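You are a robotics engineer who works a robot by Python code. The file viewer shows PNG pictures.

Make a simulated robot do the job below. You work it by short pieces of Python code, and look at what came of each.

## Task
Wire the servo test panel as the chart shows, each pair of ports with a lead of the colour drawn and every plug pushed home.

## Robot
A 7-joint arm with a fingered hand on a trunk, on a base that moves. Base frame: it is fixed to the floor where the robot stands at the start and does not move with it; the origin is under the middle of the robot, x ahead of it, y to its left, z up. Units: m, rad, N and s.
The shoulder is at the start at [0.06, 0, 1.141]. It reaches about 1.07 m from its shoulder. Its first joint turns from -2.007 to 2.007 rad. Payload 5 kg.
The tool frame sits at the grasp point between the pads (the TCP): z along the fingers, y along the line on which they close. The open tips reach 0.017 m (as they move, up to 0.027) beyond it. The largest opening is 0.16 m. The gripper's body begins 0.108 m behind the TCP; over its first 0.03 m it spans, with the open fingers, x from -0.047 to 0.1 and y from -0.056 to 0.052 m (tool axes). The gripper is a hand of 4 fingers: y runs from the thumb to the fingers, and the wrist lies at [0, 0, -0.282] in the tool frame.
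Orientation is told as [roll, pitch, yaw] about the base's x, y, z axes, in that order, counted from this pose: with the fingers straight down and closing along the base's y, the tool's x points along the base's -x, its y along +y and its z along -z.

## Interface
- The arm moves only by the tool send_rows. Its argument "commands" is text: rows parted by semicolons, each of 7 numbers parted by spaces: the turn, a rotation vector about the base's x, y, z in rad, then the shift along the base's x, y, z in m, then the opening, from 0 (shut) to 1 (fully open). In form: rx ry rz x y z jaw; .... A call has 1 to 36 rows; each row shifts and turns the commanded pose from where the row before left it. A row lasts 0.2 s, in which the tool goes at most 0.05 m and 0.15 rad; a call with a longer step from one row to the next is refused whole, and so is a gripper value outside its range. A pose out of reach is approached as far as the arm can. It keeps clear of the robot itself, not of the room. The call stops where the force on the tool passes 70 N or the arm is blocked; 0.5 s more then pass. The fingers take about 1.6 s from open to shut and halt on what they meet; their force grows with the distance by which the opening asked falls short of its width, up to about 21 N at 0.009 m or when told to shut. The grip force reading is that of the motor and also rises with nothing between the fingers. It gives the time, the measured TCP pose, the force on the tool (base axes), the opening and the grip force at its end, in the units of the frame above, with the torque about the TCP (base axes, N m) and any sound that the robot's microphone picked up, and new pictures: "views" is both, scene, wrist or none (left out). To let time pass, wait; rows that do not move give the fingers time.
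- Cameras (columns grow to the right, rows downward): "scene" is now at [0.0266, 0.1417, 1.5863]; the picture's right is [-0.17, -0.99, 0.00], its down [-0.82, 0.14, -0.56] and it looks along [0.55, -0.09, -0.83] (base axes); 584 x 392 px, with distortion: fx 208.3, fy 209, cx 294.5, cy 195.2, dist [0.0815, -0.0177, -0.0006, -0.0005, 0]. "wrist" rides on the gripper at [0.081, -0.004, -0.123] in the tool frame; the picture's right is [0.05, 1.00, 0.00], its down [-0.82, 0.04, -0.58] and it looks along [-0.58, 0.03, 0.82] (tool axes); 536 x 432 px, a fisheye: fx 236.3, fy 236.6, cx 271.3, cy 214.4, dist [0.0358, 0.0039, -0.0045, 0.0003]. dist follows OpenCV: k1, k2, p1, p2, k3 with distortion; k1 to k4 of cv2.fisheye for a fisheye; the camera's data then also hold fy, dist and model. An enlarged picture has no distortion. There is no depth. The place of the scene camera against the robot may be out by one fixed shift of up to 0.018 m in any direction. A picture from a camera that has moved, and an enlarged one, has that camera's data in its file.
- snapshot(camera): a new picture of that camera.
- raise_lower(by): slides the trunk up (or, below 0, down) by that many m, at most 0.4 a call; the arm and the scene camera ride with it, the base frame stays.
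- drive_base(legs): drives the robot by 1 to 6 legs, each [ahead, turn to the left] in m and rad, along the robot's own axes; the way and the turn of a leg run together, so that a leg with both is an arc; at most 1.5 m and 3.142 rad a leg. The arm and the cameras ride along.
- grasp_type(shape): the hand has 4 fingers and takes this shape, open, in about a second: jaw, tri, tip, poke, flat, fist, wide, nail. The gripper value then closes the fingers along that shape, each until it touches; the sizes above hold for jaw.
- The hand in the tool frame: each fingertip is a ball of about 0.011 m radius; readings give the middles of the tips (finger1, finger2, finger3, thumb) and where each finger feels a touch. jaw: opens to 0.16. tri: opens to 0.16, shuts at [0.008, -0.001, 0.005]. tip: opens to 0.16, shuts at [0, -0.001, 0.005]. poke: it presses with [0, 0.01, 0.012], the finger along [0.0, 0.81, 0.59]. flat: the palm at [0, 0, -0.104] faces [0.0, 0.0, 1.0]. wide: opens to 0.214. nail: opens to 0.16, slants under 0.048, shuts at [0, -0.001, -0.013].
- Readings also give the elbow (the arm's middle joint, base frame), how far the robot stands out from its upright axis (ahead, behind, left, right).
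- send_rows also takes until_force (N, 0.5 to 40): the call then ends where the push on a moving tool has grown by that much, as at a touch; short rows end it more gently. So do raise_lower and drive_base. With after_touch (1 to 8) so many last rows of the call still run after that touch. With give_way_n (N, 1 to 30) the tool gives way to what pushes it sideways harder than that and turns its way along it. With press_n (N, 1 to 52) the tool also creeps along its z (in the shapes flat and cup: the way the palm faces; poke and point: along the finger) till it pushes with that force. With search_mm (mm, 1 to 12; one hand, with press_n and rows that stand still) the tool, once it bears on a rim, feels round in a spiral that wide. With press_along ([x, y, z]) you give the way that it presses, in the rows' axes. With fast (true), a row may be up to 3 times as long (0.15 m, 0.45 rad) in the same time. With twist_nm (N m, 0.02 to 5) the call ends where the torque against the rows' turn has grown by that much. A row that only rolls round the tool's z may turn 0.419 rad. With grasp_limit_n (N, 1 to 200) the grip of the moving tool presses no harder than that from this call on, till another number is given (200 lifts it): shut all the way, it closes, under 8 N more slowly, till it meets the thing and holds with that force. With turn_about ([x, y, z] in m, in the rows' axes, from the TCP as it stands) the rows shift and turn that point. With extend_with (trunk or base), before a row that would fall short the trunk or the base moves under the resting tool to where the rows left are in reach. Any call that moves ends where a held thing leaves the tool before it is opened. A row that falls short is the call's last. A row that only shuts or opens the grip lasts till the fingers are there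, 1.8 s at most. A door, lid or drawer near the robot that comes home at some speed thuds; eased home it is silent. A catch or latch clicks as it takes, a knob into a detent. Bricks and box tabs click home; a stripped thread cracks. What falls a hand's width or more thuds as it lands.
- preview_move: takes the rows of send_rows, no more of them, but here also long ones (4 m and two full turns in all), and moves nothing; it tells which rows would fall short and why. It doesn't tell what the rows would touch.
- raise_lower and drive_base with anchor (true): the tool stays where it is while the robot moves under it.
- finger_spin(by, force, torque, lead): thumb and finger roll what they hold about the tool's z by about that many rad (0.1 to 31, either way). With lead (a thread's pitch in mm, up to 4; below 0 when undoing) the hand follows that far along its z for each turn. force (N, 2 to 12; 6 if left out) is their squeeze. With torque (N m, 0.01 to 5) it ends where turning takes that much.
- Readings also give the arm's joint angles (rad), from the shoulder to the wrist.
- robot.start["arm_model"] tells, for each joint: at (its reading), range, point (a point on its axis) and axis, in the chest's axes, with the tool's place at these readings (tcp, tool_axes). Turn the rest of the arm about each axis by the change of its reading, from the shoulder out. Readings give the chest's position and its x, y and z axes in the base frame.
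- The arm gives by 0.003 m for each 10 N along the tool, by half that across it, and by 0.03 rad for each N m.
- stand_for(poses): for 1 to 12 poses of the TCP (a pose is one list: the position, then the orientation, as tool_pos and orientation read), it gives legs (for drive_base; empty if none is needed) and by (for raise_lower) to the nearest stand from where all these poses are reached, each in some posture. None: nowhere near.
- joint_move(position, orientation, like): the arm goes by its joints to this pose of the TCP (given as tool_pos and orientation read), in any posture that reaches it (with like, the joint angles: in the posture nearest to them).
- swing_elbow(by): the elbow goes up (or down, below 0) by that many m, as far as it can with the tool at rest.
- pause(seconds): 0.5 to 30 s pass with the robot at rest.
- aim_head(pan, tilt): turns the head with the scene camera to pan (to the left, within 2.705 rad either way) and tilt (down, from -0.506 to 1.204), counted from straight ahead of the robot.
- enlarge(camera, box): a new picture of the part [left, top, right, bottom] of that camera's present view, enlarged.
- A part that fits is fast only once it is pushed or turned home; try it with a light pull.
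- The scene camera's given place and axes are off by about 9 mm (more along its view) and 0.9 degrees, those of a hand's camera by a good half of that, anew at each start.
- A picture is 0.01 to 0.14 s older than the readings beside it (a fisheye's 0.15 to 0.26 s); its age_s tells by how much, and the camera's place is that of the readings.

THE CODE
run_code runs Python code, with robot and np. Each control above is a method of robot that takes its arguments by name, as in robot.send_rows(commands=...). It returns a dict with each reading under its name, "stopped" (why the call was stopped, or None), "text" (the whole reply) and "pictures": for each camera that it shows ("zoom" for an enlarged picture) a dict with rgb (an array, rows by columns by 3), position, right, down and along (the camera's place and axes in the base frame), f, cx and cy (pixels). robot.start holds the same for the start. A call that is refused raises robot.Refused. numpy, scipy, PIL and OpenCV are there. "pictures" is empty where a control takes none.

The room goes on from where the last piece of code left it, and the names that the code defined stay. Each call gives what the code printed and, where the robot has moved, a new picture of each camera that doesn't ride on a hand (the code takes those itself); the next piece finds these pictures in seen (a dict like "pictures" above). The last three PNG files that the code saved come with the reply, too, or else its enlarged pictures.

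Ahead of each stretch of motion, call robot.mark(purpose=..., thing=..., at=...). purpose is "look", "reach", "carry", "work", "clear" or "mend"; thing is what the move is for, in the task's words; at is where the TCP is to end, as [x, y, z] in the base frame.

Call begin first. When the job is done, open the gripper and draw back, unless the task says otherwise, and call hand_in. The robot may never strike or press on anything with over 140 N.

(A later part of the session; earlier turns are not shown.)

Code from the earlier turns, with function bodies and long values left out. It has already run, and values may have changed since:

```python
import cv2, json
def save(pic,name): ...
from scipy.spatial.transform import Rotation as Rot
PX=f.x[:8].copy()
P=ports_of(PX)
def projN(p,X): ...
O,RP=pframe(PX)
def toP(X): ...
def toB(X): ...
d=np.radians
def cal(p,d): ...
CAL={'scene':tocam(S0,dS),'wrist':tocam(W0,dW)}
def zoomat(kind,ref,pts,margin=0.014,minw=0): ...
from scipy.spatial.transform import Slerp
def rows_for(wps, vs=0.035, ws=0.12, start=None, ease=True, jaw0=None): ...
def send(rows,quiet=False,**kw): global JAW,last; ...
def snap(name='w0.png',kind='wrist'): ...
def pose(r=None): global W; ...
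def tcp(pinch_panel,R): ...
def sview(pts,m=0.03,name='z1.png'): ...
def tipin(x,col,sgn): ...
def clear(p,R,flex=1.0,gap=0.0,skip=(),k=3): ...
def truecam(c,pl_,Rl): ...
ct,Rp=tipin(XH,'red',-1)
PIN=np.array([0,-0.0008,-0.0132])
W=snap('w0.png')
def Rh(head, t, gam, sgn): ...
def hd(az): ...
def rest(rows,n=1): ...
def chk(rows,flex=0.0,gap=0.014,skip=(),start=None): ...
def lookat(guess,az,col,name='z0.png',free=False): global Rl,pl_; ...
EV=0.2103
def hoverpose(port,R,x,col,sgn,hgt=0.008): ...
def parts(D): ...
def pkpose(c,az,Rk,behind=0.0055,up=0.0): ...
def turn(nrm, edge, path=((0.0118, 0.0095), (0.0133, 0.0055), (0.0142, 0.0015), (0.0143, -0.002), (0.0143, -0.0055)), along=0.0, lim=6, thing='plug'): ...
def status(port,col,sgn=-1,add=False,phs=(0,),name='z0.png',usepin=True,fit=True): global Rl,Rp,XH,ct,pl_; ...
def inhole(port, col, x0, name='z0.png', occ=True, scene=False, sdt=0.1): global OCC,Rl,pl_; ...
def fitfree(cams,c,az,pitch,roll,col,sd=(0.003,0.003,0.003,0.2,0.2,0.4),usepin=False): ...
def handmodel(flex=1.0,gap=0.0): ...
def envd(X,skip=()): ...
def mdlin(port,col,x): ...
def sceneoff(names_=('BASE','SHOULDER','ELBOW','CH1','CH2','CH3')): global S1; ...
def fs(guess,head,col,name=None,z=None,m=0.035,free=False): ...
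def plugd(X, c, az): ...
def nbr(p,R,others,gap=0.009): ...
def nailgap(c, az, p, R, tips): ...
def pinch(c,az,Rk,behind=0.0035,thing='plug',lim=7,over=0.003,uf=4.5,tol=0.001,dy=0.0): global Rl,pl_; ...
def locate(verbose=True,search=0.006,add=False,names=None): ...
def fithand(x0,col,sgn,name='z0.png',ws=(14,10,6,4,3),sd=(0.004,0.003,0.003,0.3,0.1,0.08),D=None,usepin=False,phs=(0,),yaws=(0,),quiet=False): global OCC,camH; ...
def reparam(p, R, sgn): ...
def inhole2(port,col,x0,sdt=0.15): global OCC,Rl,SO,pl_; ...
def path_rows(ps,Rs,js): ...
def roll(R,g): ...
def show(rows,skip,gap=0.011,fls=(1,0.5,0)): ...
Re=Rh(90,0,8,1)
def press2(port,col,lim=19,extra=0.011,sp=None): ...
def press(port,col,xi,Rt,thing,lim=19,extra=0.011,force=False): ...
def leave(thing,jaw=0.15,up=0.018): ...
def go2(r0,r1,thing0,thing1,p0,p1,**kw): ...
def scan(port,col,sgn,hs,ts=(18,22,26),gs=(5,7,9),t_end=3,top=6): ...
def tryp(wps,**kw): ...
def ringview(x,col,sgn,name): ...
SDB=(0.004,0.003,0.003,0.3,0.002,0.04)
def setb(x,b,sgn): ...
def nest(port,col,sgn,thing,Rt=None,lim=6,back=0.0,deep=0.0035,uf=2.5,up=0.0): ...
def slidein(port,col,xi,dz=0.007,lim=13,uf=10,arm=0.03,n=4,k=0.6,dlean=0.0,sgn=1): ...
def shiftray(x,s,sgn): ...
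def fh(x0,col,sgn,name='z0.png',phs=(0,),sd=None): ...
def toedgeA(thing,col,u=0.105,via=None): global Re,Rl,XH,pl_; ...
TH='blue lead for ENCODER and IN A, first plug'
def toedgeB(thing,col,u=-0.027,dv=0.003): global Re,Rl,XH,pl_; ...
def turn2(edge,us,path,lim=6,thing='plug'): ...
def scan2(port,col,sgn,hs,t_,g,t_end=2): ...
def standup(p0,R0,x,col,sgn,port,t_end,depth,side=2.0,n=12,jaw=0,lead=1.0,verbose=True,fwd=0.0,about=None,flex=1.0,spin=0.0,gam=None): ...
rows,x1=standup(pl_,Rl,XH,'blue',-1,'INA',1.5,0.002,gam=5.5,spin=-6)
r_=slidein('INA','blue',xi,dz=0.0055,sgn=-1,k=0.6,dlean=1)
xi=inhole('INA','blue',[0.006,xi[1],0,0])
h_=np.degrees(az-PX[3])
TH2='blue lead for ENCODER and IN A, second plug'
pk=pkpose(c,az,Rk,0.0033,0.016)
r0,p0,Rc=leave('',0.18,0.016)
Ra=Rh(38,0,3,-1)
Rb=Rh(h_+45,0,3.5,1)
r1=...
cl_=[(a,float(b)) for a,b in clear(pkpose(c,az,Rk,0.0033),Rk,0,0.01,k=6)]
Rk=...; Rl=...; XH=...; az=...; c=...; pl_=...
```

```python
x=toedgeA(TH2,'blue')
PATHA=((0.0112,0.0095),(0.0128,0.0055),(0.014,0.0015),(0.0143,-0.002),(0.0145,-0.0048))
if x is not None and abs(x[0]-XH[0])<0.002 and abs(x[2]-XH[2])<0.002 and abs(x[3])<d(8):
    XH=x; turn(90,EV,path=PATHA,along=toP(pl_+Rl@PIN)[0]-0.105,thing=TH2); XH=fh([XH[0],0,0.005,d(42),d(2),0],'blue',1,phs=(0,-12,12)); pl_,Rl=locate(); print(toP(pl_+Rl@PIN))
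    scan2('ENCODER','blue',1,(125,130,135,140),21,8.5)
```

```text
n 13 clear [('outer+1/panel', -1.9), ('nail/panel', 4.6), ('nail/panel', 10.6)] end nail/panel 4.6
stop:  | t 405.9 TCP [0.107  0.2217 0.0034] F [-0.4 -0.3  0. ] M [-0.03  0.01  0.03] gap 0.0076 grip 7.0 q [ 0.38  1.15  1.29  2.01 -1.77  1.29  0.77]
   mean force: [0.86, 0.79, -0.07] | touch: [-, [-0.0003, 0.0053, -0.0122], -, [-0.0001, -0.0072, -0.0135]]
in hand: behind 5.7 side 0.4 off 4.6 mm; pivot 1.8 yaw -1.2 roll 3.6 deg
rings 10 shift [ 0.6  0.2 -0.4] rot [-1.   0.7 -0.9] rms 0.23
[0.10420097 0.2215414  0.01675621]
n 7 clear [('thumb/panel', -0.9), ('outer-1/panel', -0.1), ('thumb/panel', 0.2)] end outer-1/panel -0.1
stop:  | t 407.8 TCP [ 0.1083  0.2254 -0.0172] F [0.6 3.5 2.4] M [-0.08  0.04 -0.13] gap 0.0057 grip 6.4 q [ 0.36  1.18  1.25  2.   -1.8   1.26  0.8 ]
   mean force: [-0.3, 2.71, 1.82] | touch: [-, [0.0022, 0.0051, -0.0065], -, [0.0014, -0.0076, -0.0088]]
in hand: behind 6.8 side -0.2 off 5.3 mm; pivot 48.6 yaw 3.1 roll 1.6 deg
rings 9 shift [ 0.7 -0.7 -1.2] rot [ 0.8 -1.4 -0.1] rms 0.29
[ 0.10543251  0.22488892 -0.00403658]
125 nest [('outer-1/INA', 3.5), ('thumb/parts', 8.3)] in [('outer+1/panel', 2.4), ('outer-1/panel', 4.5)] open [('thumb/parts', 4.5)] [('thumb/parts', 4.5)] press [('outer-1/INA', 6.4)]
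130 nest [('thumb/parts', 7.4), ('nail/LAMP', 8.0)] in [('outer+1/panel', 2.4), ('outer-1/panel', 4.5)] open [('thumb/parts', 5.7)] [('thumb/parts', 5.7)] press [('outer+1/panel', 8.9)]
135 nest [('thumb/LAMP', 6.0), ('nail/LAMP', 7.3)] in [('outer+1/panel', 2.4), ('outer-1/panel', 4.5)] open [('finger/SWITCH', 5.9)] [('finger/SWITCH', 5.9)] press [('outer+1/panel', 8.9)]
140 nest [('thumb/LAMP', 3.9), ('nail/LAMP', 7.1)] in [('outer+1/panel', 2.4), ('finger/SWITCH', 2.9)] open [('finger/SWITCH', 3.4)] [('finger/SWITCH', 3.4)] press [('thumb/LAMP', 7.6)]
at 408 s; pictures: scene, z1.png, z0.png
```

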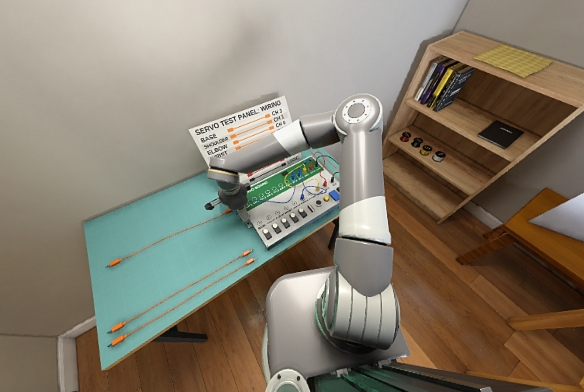

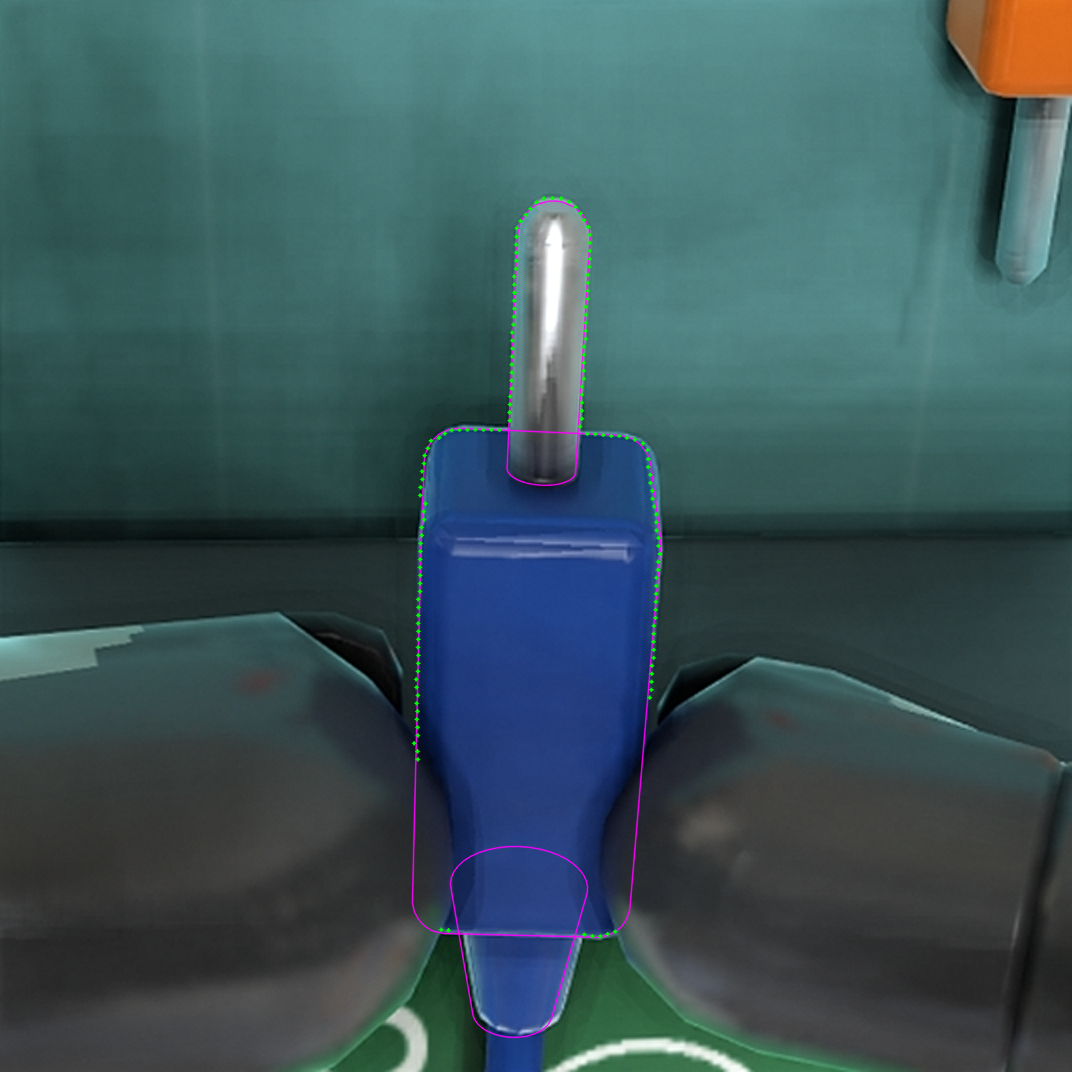

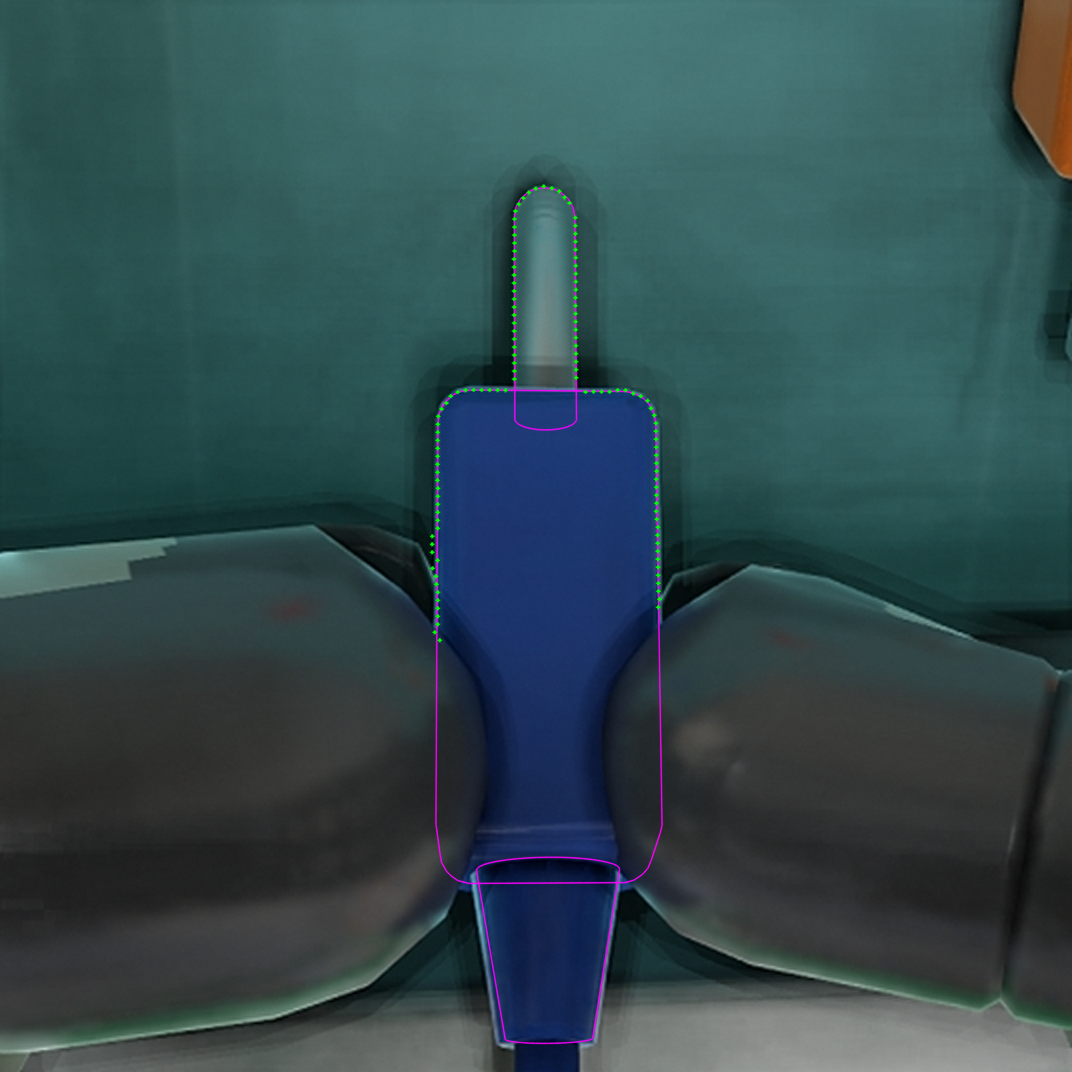

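```python
R1_=Rh(129,19,8,1); pe=hoverpose('ENCODER',R1_,XH,'blue',1,0.016); ppe=toP(pe+R1_@PIN); pc,Rc=pose(); pp=toP(pc+Rc@PIN)
Ra=Rh(95,4,8,1); Rb=Rh(110,10,8,1); Rc_=Rh(122,16,8,1)
rows=tryp([(tcp(pp+[0,0.003,0.004],Re),Re,0),(tcp(pp+[-0.002,0.003,0.045],Re),Re,0),(tcp([0.075,0.13,0.13],Ra),Ra,0),(tcp([0.05,-0.06,0.19],Rb),Rb,0),(tcp([0.045,-0.19,0.165],Rc_),Rc_,0),(tcp(ppe+[0.015,-0.02,0.075],R1_),R1_,0),(pe+RP@[0.006,0,0.025],R1_,0),(pe,R1_,0)],vs=0.03); chk(rows,flex=1,gap=0,skip=('ENCODER',))
robot.mark(purpose='carry',thing=TH2+', to ENCODER',at=list(pe))
send(rows,grasp_limit_n=7); XH=fh(XH,'blue',1,phs=(0,-10,10)); status('ENCODER','blue',1,fit=False); q=snap('z1.png'); sview([toB([0.05,-0.05,0.0])],0.17,'z2.png')
```

```text
28 every row is in reach

n 28 clear [('outer-1/panel', 4.2), ('nail/LAMP', 12.2), ('nail/LAMP', 16.8)] end nail/LAMP 12.2
stop:  | t 413.5 TCP [ 0.0087 -0.0715  0.0337] F [-0.6 -0.4  0.3] M [0.02 0.   0.01] gap 0.0042 grip 7.1 q [ 1.2   1.06  1.38  2.35 -2.01  1.13 -0.15]
   mean force: [0.33, 0.22, -0.52] | touch: [-, [0.0011, 0.0053, -0.0068], -, [0.0005, -0.0068, -0.0077]]
in hand: behind 6.8 side -0.1 off 5.6 mm; pivot 47.0 yaw 3.4 roll 2.4 deg
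rings 9 shift [-0.9 -1.2 -0.6] rot [ 1.   0.5 -0.1] rms 0.41
tip centre - hole (mm) [ 1.27 -1.44 13.57] axis [-0.201  0.357 -0.912] off vertical 24.2 [('nail/LAMP', 9.6), ('thumb/LAMP', 10.8), ('outer-1/INA', 11.9)]
at 414 s; pictures: scene, z0.png, z1.png, z2.png
```

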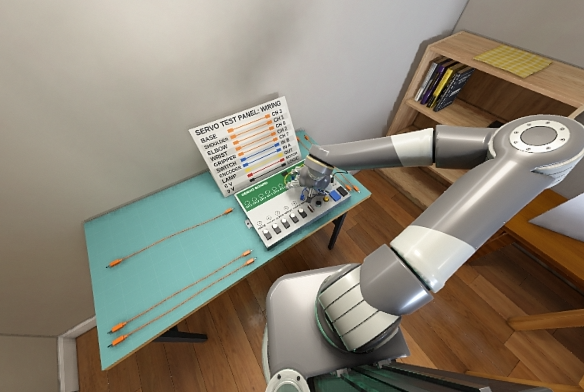

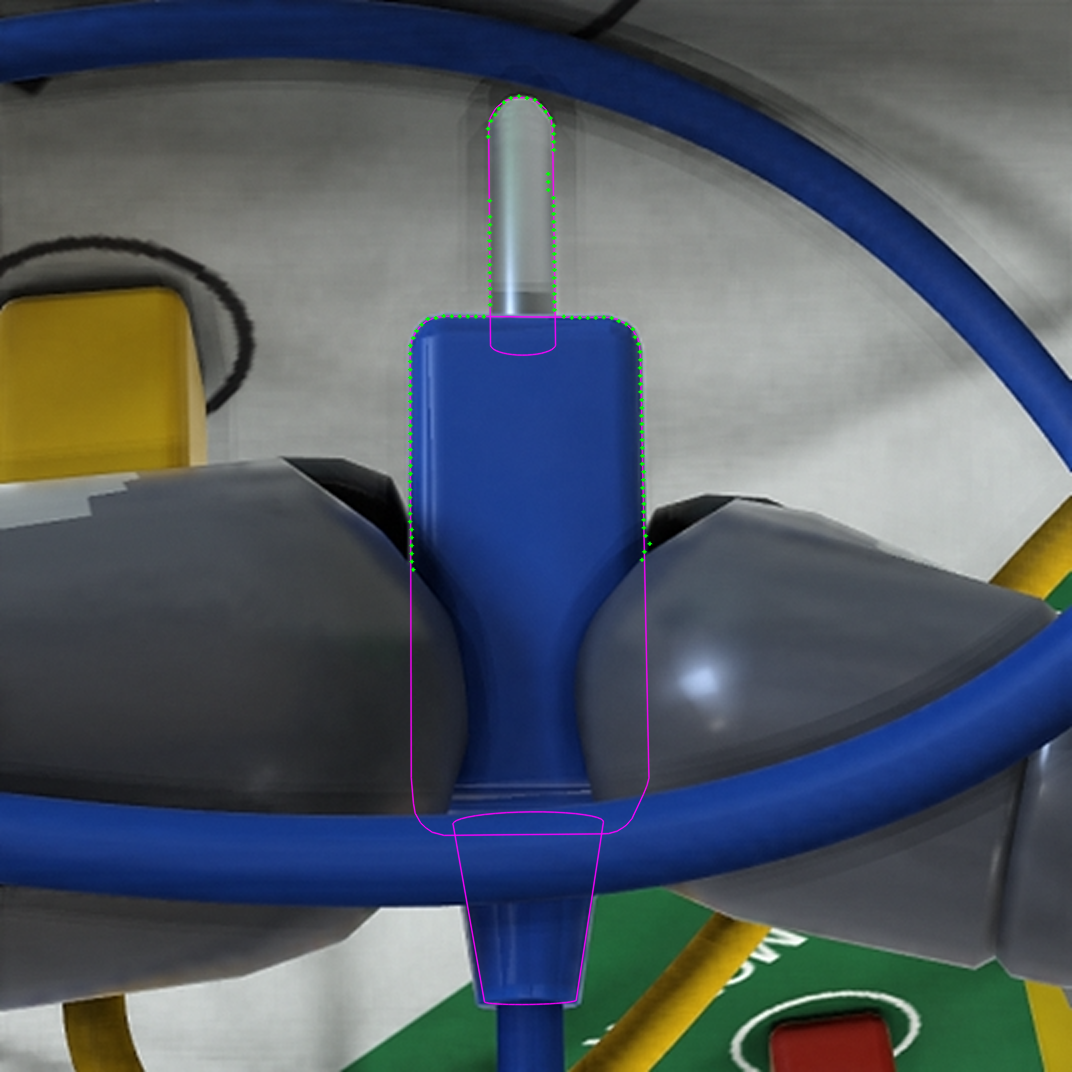

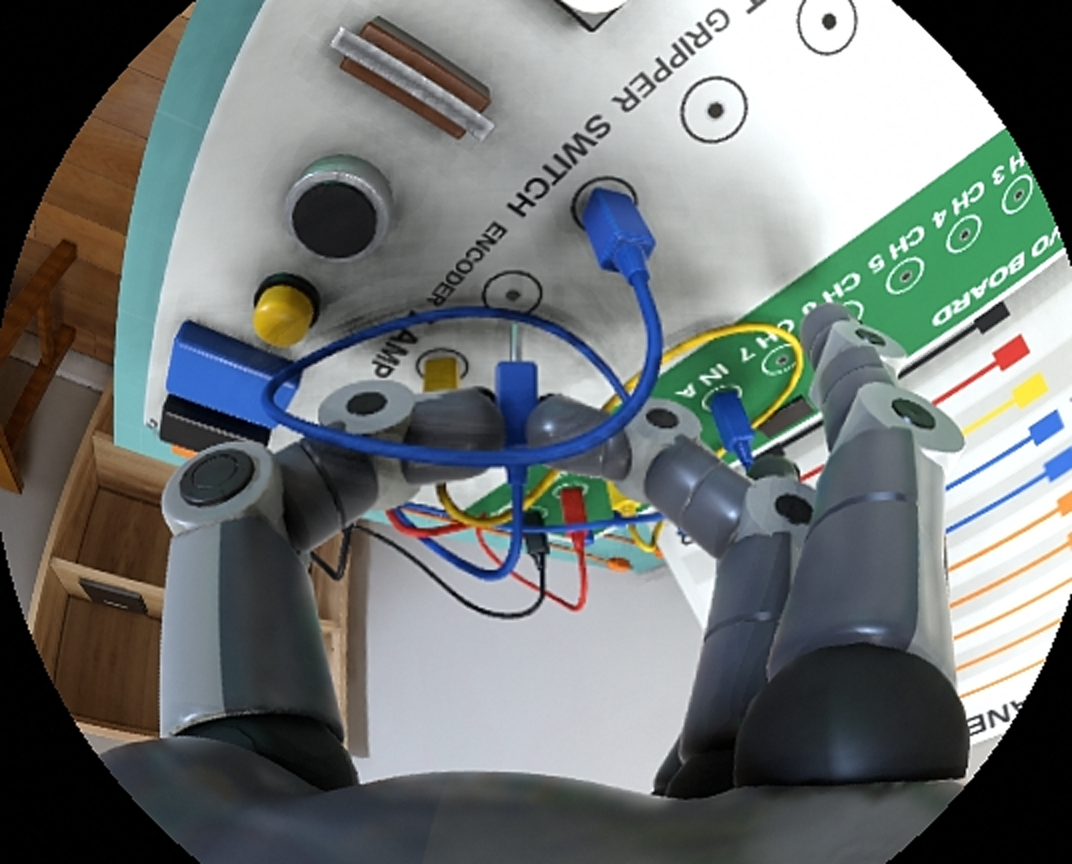

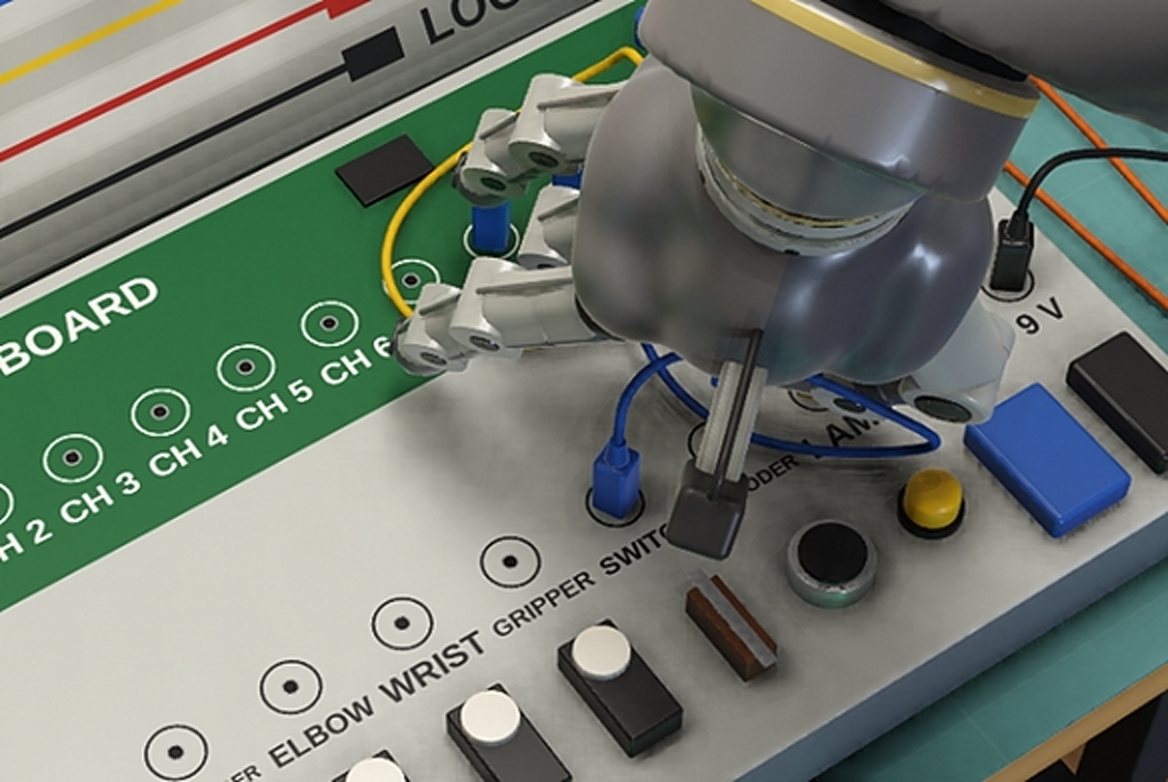

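```python
def portview(port,name='z0.png',spin=None,m=0.02,h=0.003):
    cam=truecam(cal(zoomat('wrist',W,[P[port]],m),CAL['wrist']),pl_,Rl); im=cv2.resize(cam['rgb'],None,fx=2,fy=2,interpolation=cv2.INTER_CUBIC).copy()
    sp=np.arctan2(Rl[1,0],Rl[0,0]) if spin is None else spin; e1=np.array([np.cos(sp),np.sin(sp),0]); e2=np.array([-np.sin(sp),np.cos(sp),0])
    for hh,colr in ((0.0016,(255,0,255)),(h+0.003,(0,255,255))):
        q=projN(cam,np.array([P[port]+[0,0,hh]+0.0076*(a*e1+b*e2) for a,b in ((1,1),(1,-1),(-1,-1),(-1,1))])); cv2.polylines(im,[np.round(q*2).astype(np.int32)],True,colr,1,cv2.LINE_AA)
    save(im,name); return cam
cam=portview('ENCODER')
```

```text
at 414 s; pictures: z0.png
```

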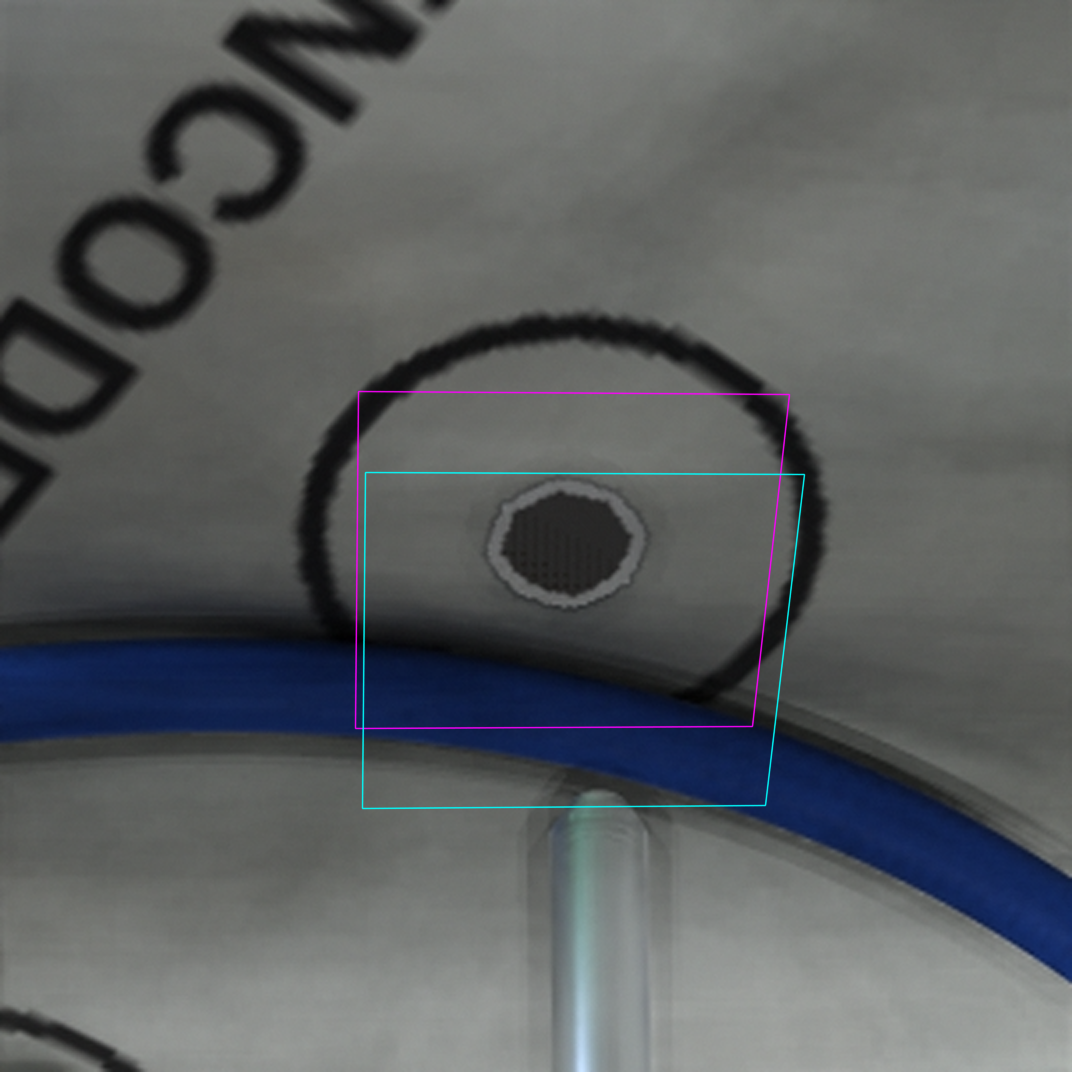

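```python
def tippath(col,sgn,wps,vs=0.004,ws=0.06):
    ct=tipin(XH,col,sgn)[0]; C=[pl_+Rl@ct]; Rs=[Rl]; ps=[pl_]; out=[]
    for c1,R1 in wps:
        n=max(1,int(np.ceil(max(np.linalg.norm(c1-C[-1])/vs,Rot.from_matrix(R1@Rs[-1].T).magnitude()/ws)))); sl=Slerp([0,1],Rot.from_matrix(np.array([Rs[-1],R1]))); c0=C[-1]
        for s in np.linspace(0,1,n+1)[1:]: C.append(c0+(c1-c0)*s); Rs.append(sl(s).as_matrix()); ps.append(C[-1]-Rs[-1]@ct)
    return path_rows(ps,Rs,np.zeros(len(ps)-1))
Rs_=Rh(129,26,8.5,1); p_=P['ENCODER']; bk=RP@hd(-58)
rows=tippath('blue',1,[(p_+[0,0,0.0026]-bk*0.0005,Rh(129,22,8,1)),(p_+[0,0,0.0024]+bk*0.008,Rs_),(p_+[0,0,0.004],Rh(129,24,8,1))]); show(rows,('ENCODER',),fls=(1,))
```

```text
[('nail/LAMP', 8.0)]
[('nail/LAMP', 7.7)]
[('nail/LAMP', 8.6)]
[('nail/LAMP', 6.4)]
[('nail/LAMP', 4.2)]
[('nail/LAMP', 2.0)]
[('nail/LAMP', 4.3)]
[('nail/LAMP', 6.6)]
[('nail/LAMP', 8.9)]
at 414 s; pictures: none, as the robot has not moved
```

```python
robot.mark(purpose='work',thing='blue cord away from ENCODER',at=list(pose()[0]+rows[:,3:6].sum(0)))
send(rest(rows,2),grasp_limit_n=7,until_force=4); XH=fh(XH,'blue',1,name='z1.png'); status('ENCODER','blue',1,fit=False); cam=portview('ENCODER')
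```

```text
stop:  | t 415.9 TCP [ 0.0061 -0.0701  0.0243] F [ 0.3 -0.2 -0.4] M [ 0.04 -0.    0.03] gap 0.0042 grip 7.3 q [ 1.19  1.06  1.35  2.42 -2.18  1.14  0.  ]
   mean force: [0.14, 0.11, -0.04] | touch: [-, [0.0006, 0.0057, -0.0072], -, [0.0004, -0.0076, -0.0079]]
in hand: behind 6.8 side -0.1 off 5.6 mm; pivot 47.1 yaw 3.6 roll 2.0 deg
rings 9 shift [ 0.  -1.6 -0.7] rot [ 2.2 -0.6 -2. ] rms 0.42
tip centre - hole (mm) [-1.33 -1.27  3.89] axis [-0.15   0.299 -0.943] off vertical 19.5 [('nail/LAMP', 8.2), ('thumb/parts', 9.9), ('thumb/LAMP', 10.2)]
at 416 s; pictures: scene, z1.png, z0.png
```

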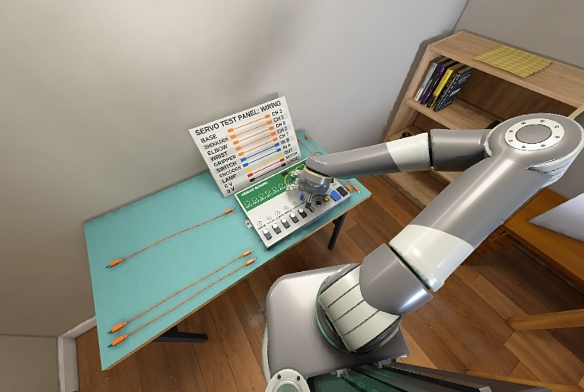

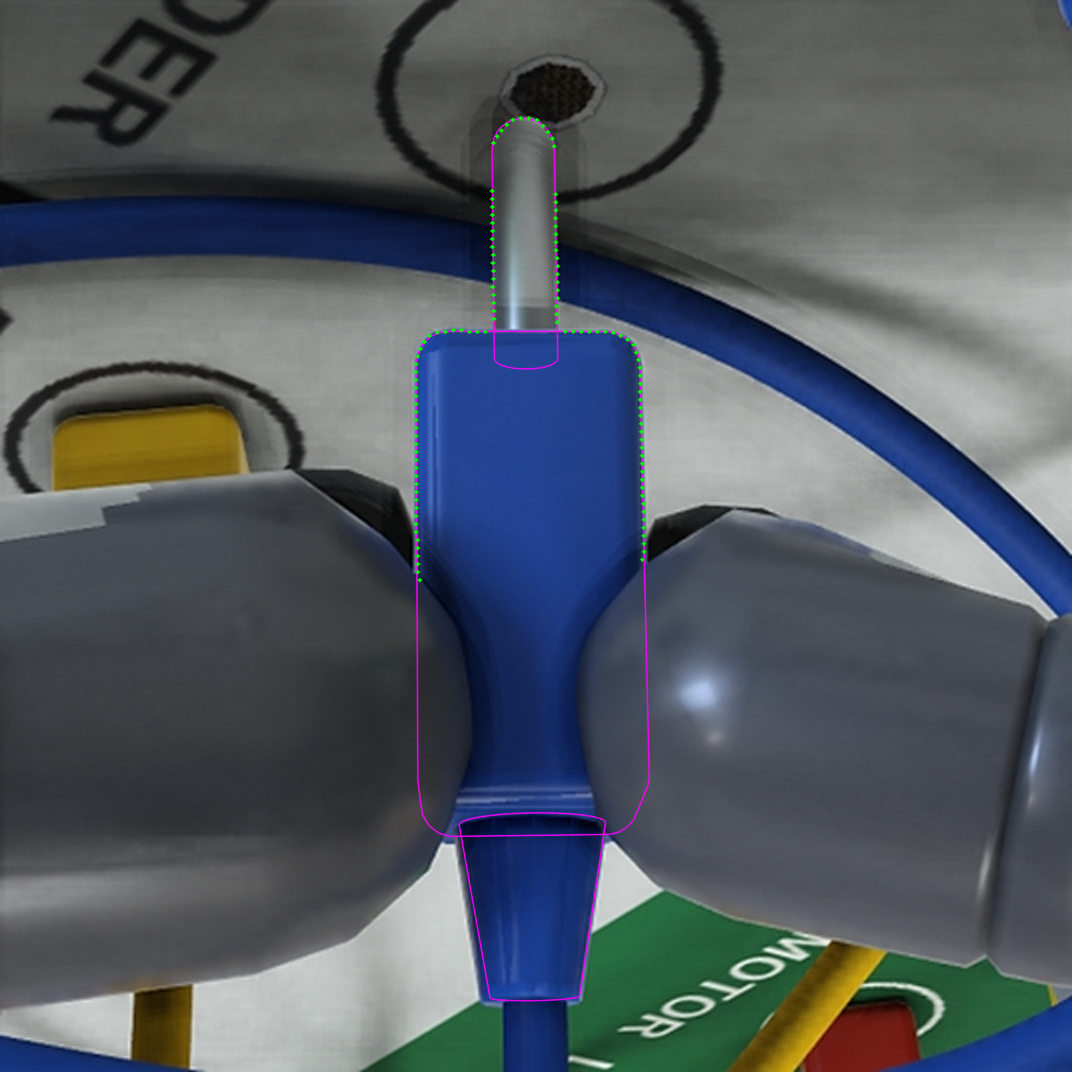

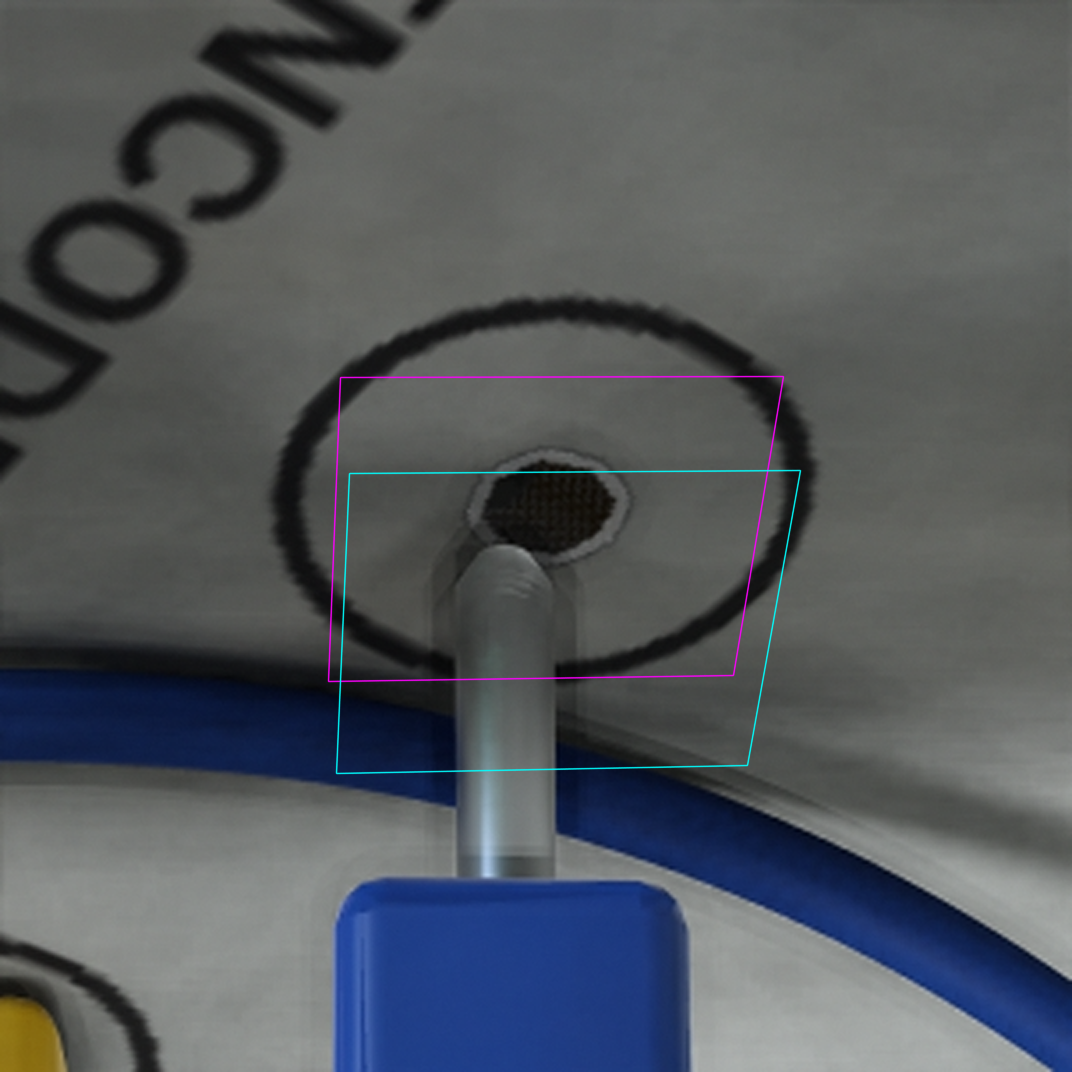

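```python
nest('ENCODER','blue',1,TH2+', into ENCODER',lim=5)
e_=(pl_+Rl@ct-P['ENCODER'])
rows,x1=standup(pl_,Rl,XH,'blue',1,'ENCODER',2,0.0018,gam=5)
if e_[2]<0.0002 and np.linalg.norm(e_[:2])<0.0015 and standup.worst>1:
    robot.mark(purpose='work',thing=TH2+', into ENCODER',at=list(standup.end[0]))
    send(rest(rows,1),grasp_limit_n=5,until_force=7); XH=x1; xi=inhole('ENCODER','blue',[0.011,PX[3]+d(129),0,0],sdt=0.15,name='z1.png')
```

```text
stop: stopped in row 6: the force on the tool changed by as much as was aske | t 417.6 TCP [ 0.0068 -0.0696  0.0192] F [-0.7 -0.2  0.5] M [ 0.    0.01 -0.03] gap 0.0043 grip 4.8 q [ 1.18  1.06  1.33  2.42 -2.2   1.14  0.01]
   touch: [-, [-0.0005, 0.0049, -0.0083], -, [0.0021, -0.0071, -0.0083]]
rings 8 shift [ 0.6 -0.7 -0.5] rot [-0.3 -0.5 -1.3] rms 0.25
tip centre - hole (mm) [ 0.09  0.35 -0.52] axis [-0.151  0.298 -0.942] off vertical 19.5 [('outer+1/panel', 6.5), ('thumb/parts', 7.8), ('nail/LAMP', 9.2)]
pivot by 41 side 1.0 [('outer+1/panel', 6.5), ('outer+1/panel', 7.5), ('outer+1/panel', 8.3), ('outer+1/panel', 9.0), ('outer+1/panel', 9.6)] roll 5.0 | 5.5 lower: [('outer+1/panel', 4.1), ('thumb/parts', 4.4), ('outer-1/panel', 6.0)] open [('thumb/parts', 3.9)] [('thumb/parts', 3.9)]
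stop:  | t 420.5 TCP [-0.003  -0.0556  0.0192] F [-0.1  0.   1.3] M [-0.01 -0.05 -0.01] gap 0.0042 grip 5.2 q [ 1.13  1.11  1.35  2.16 -1.65  1.25 -0.51]
   touch: [-, [-0.0009, 0.0044, -0.0062], -, [-0.0011, -0.0067, -0.0089]]
ENCODER gap 2.45 mm spin 130 tilt u 29.5 v -35.3 deg n 82 score 51 pinch [-4.2  4.1 31.7]
at 420 s; pictures: scene, z0.png, z1.png
```

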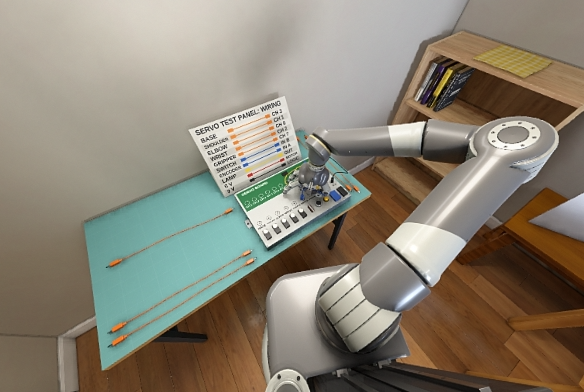

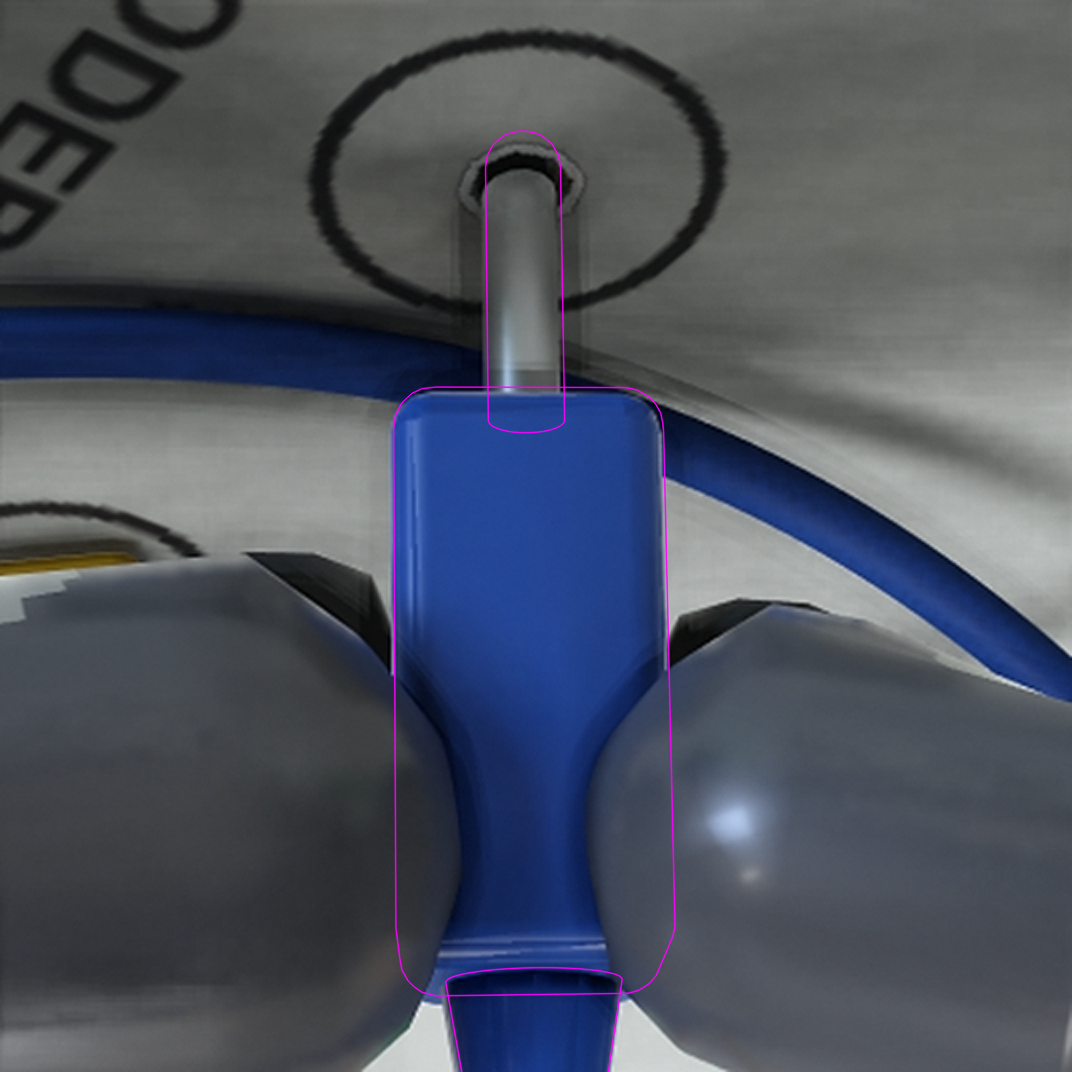

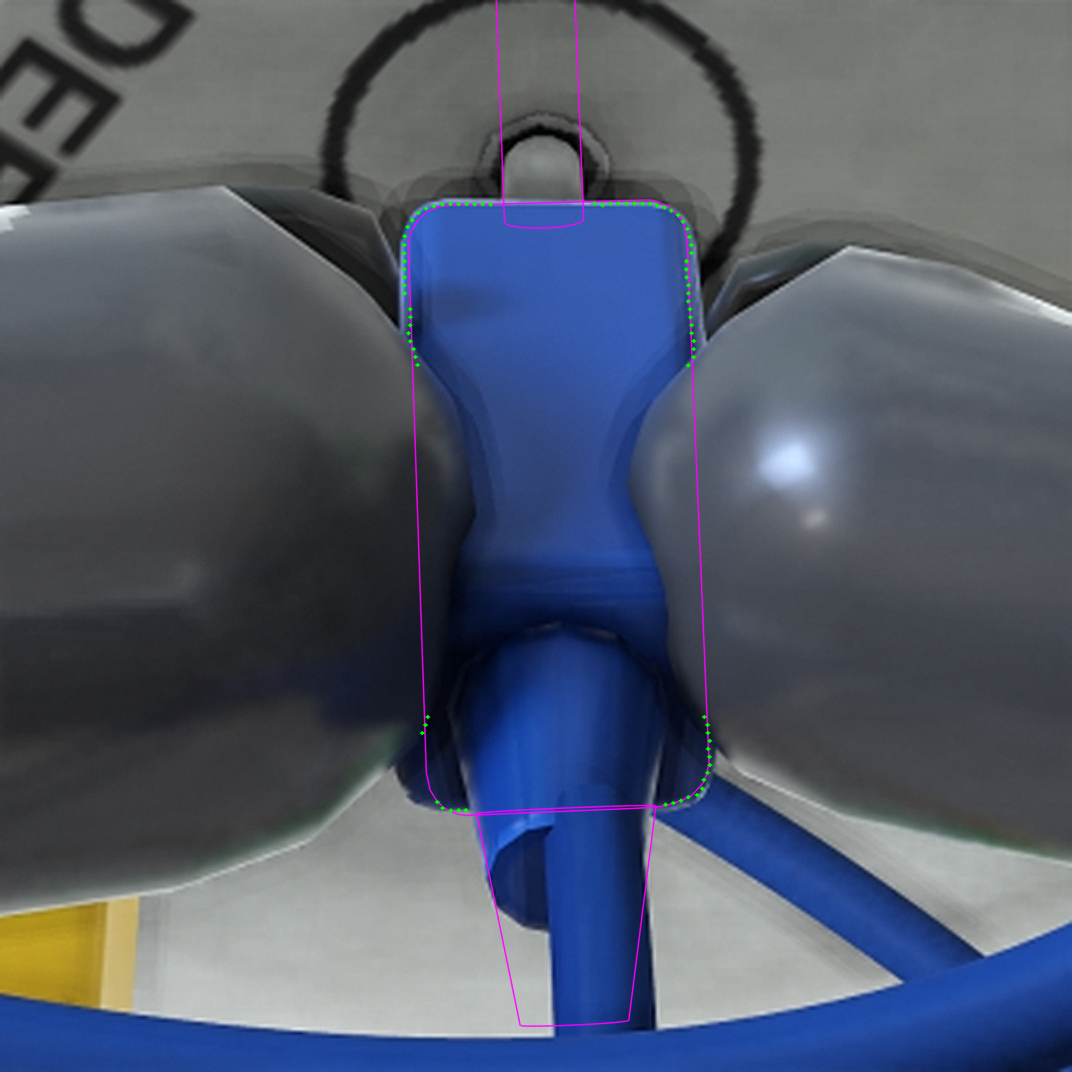

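```python
xi=inhole('ENCODER','blue',[0.0115,PX[3]+d(129),0,0],sdt=0.02,name='z1.png')
if 0.009<xi[0]<0.0135 and np.hypot(*xi[2:])<d(7):
    r_=slidein('ENCODER','blue',xi,dz=0.0065,sgn=1,k=0.5,dlean=1.5)
    robot.mark(purpose='work',thing=TH2+', into ENCODER',at=list(pose()[0]-[0,0,0.007]))
    send(r_,grasp_limit_n=13,until_force=10); xi=inhole('ENCODER','blue',[0.0055,xi[1],0,0],sdt=0.02); q=snap('z2.png')
```

```text
ENCODER gap 11.99 mm spin 128 tilt u -2.9 v 0.8 deg n 76 score 61 pinch [-4.2  4.1 31.7]
n 5 clear [('outer+1/panel', 4.7), ('thumb/parts', 6.2), ('thumb/parts', 7.7)] end outer+1/panel 4.7
lean 2.2 -> 0.7
stop:  | t 421.8 TCP [-0.0008 -0.0565  0.0125] F [-0.9  0.8  5.2] M [ 0.01  0.03 -0.02] gap 0.0034 grip 12.7 q [ 1.12  1.13  1.34  2.14 -1.63  1.25 -0.54]
   touch: [-, [-0.0017, 0.0057, -0.0041], -, [-0.0016, -0.0068, -0.0043]]
ENCODER gap 5.90 mm spin 128 tilt u -1.6 v 0.9 deg n 90 score 64 pinch [-3.7  4.2 25.9]
at 422 s; pictures: scene, z1.png, z0.png, z2.png
```

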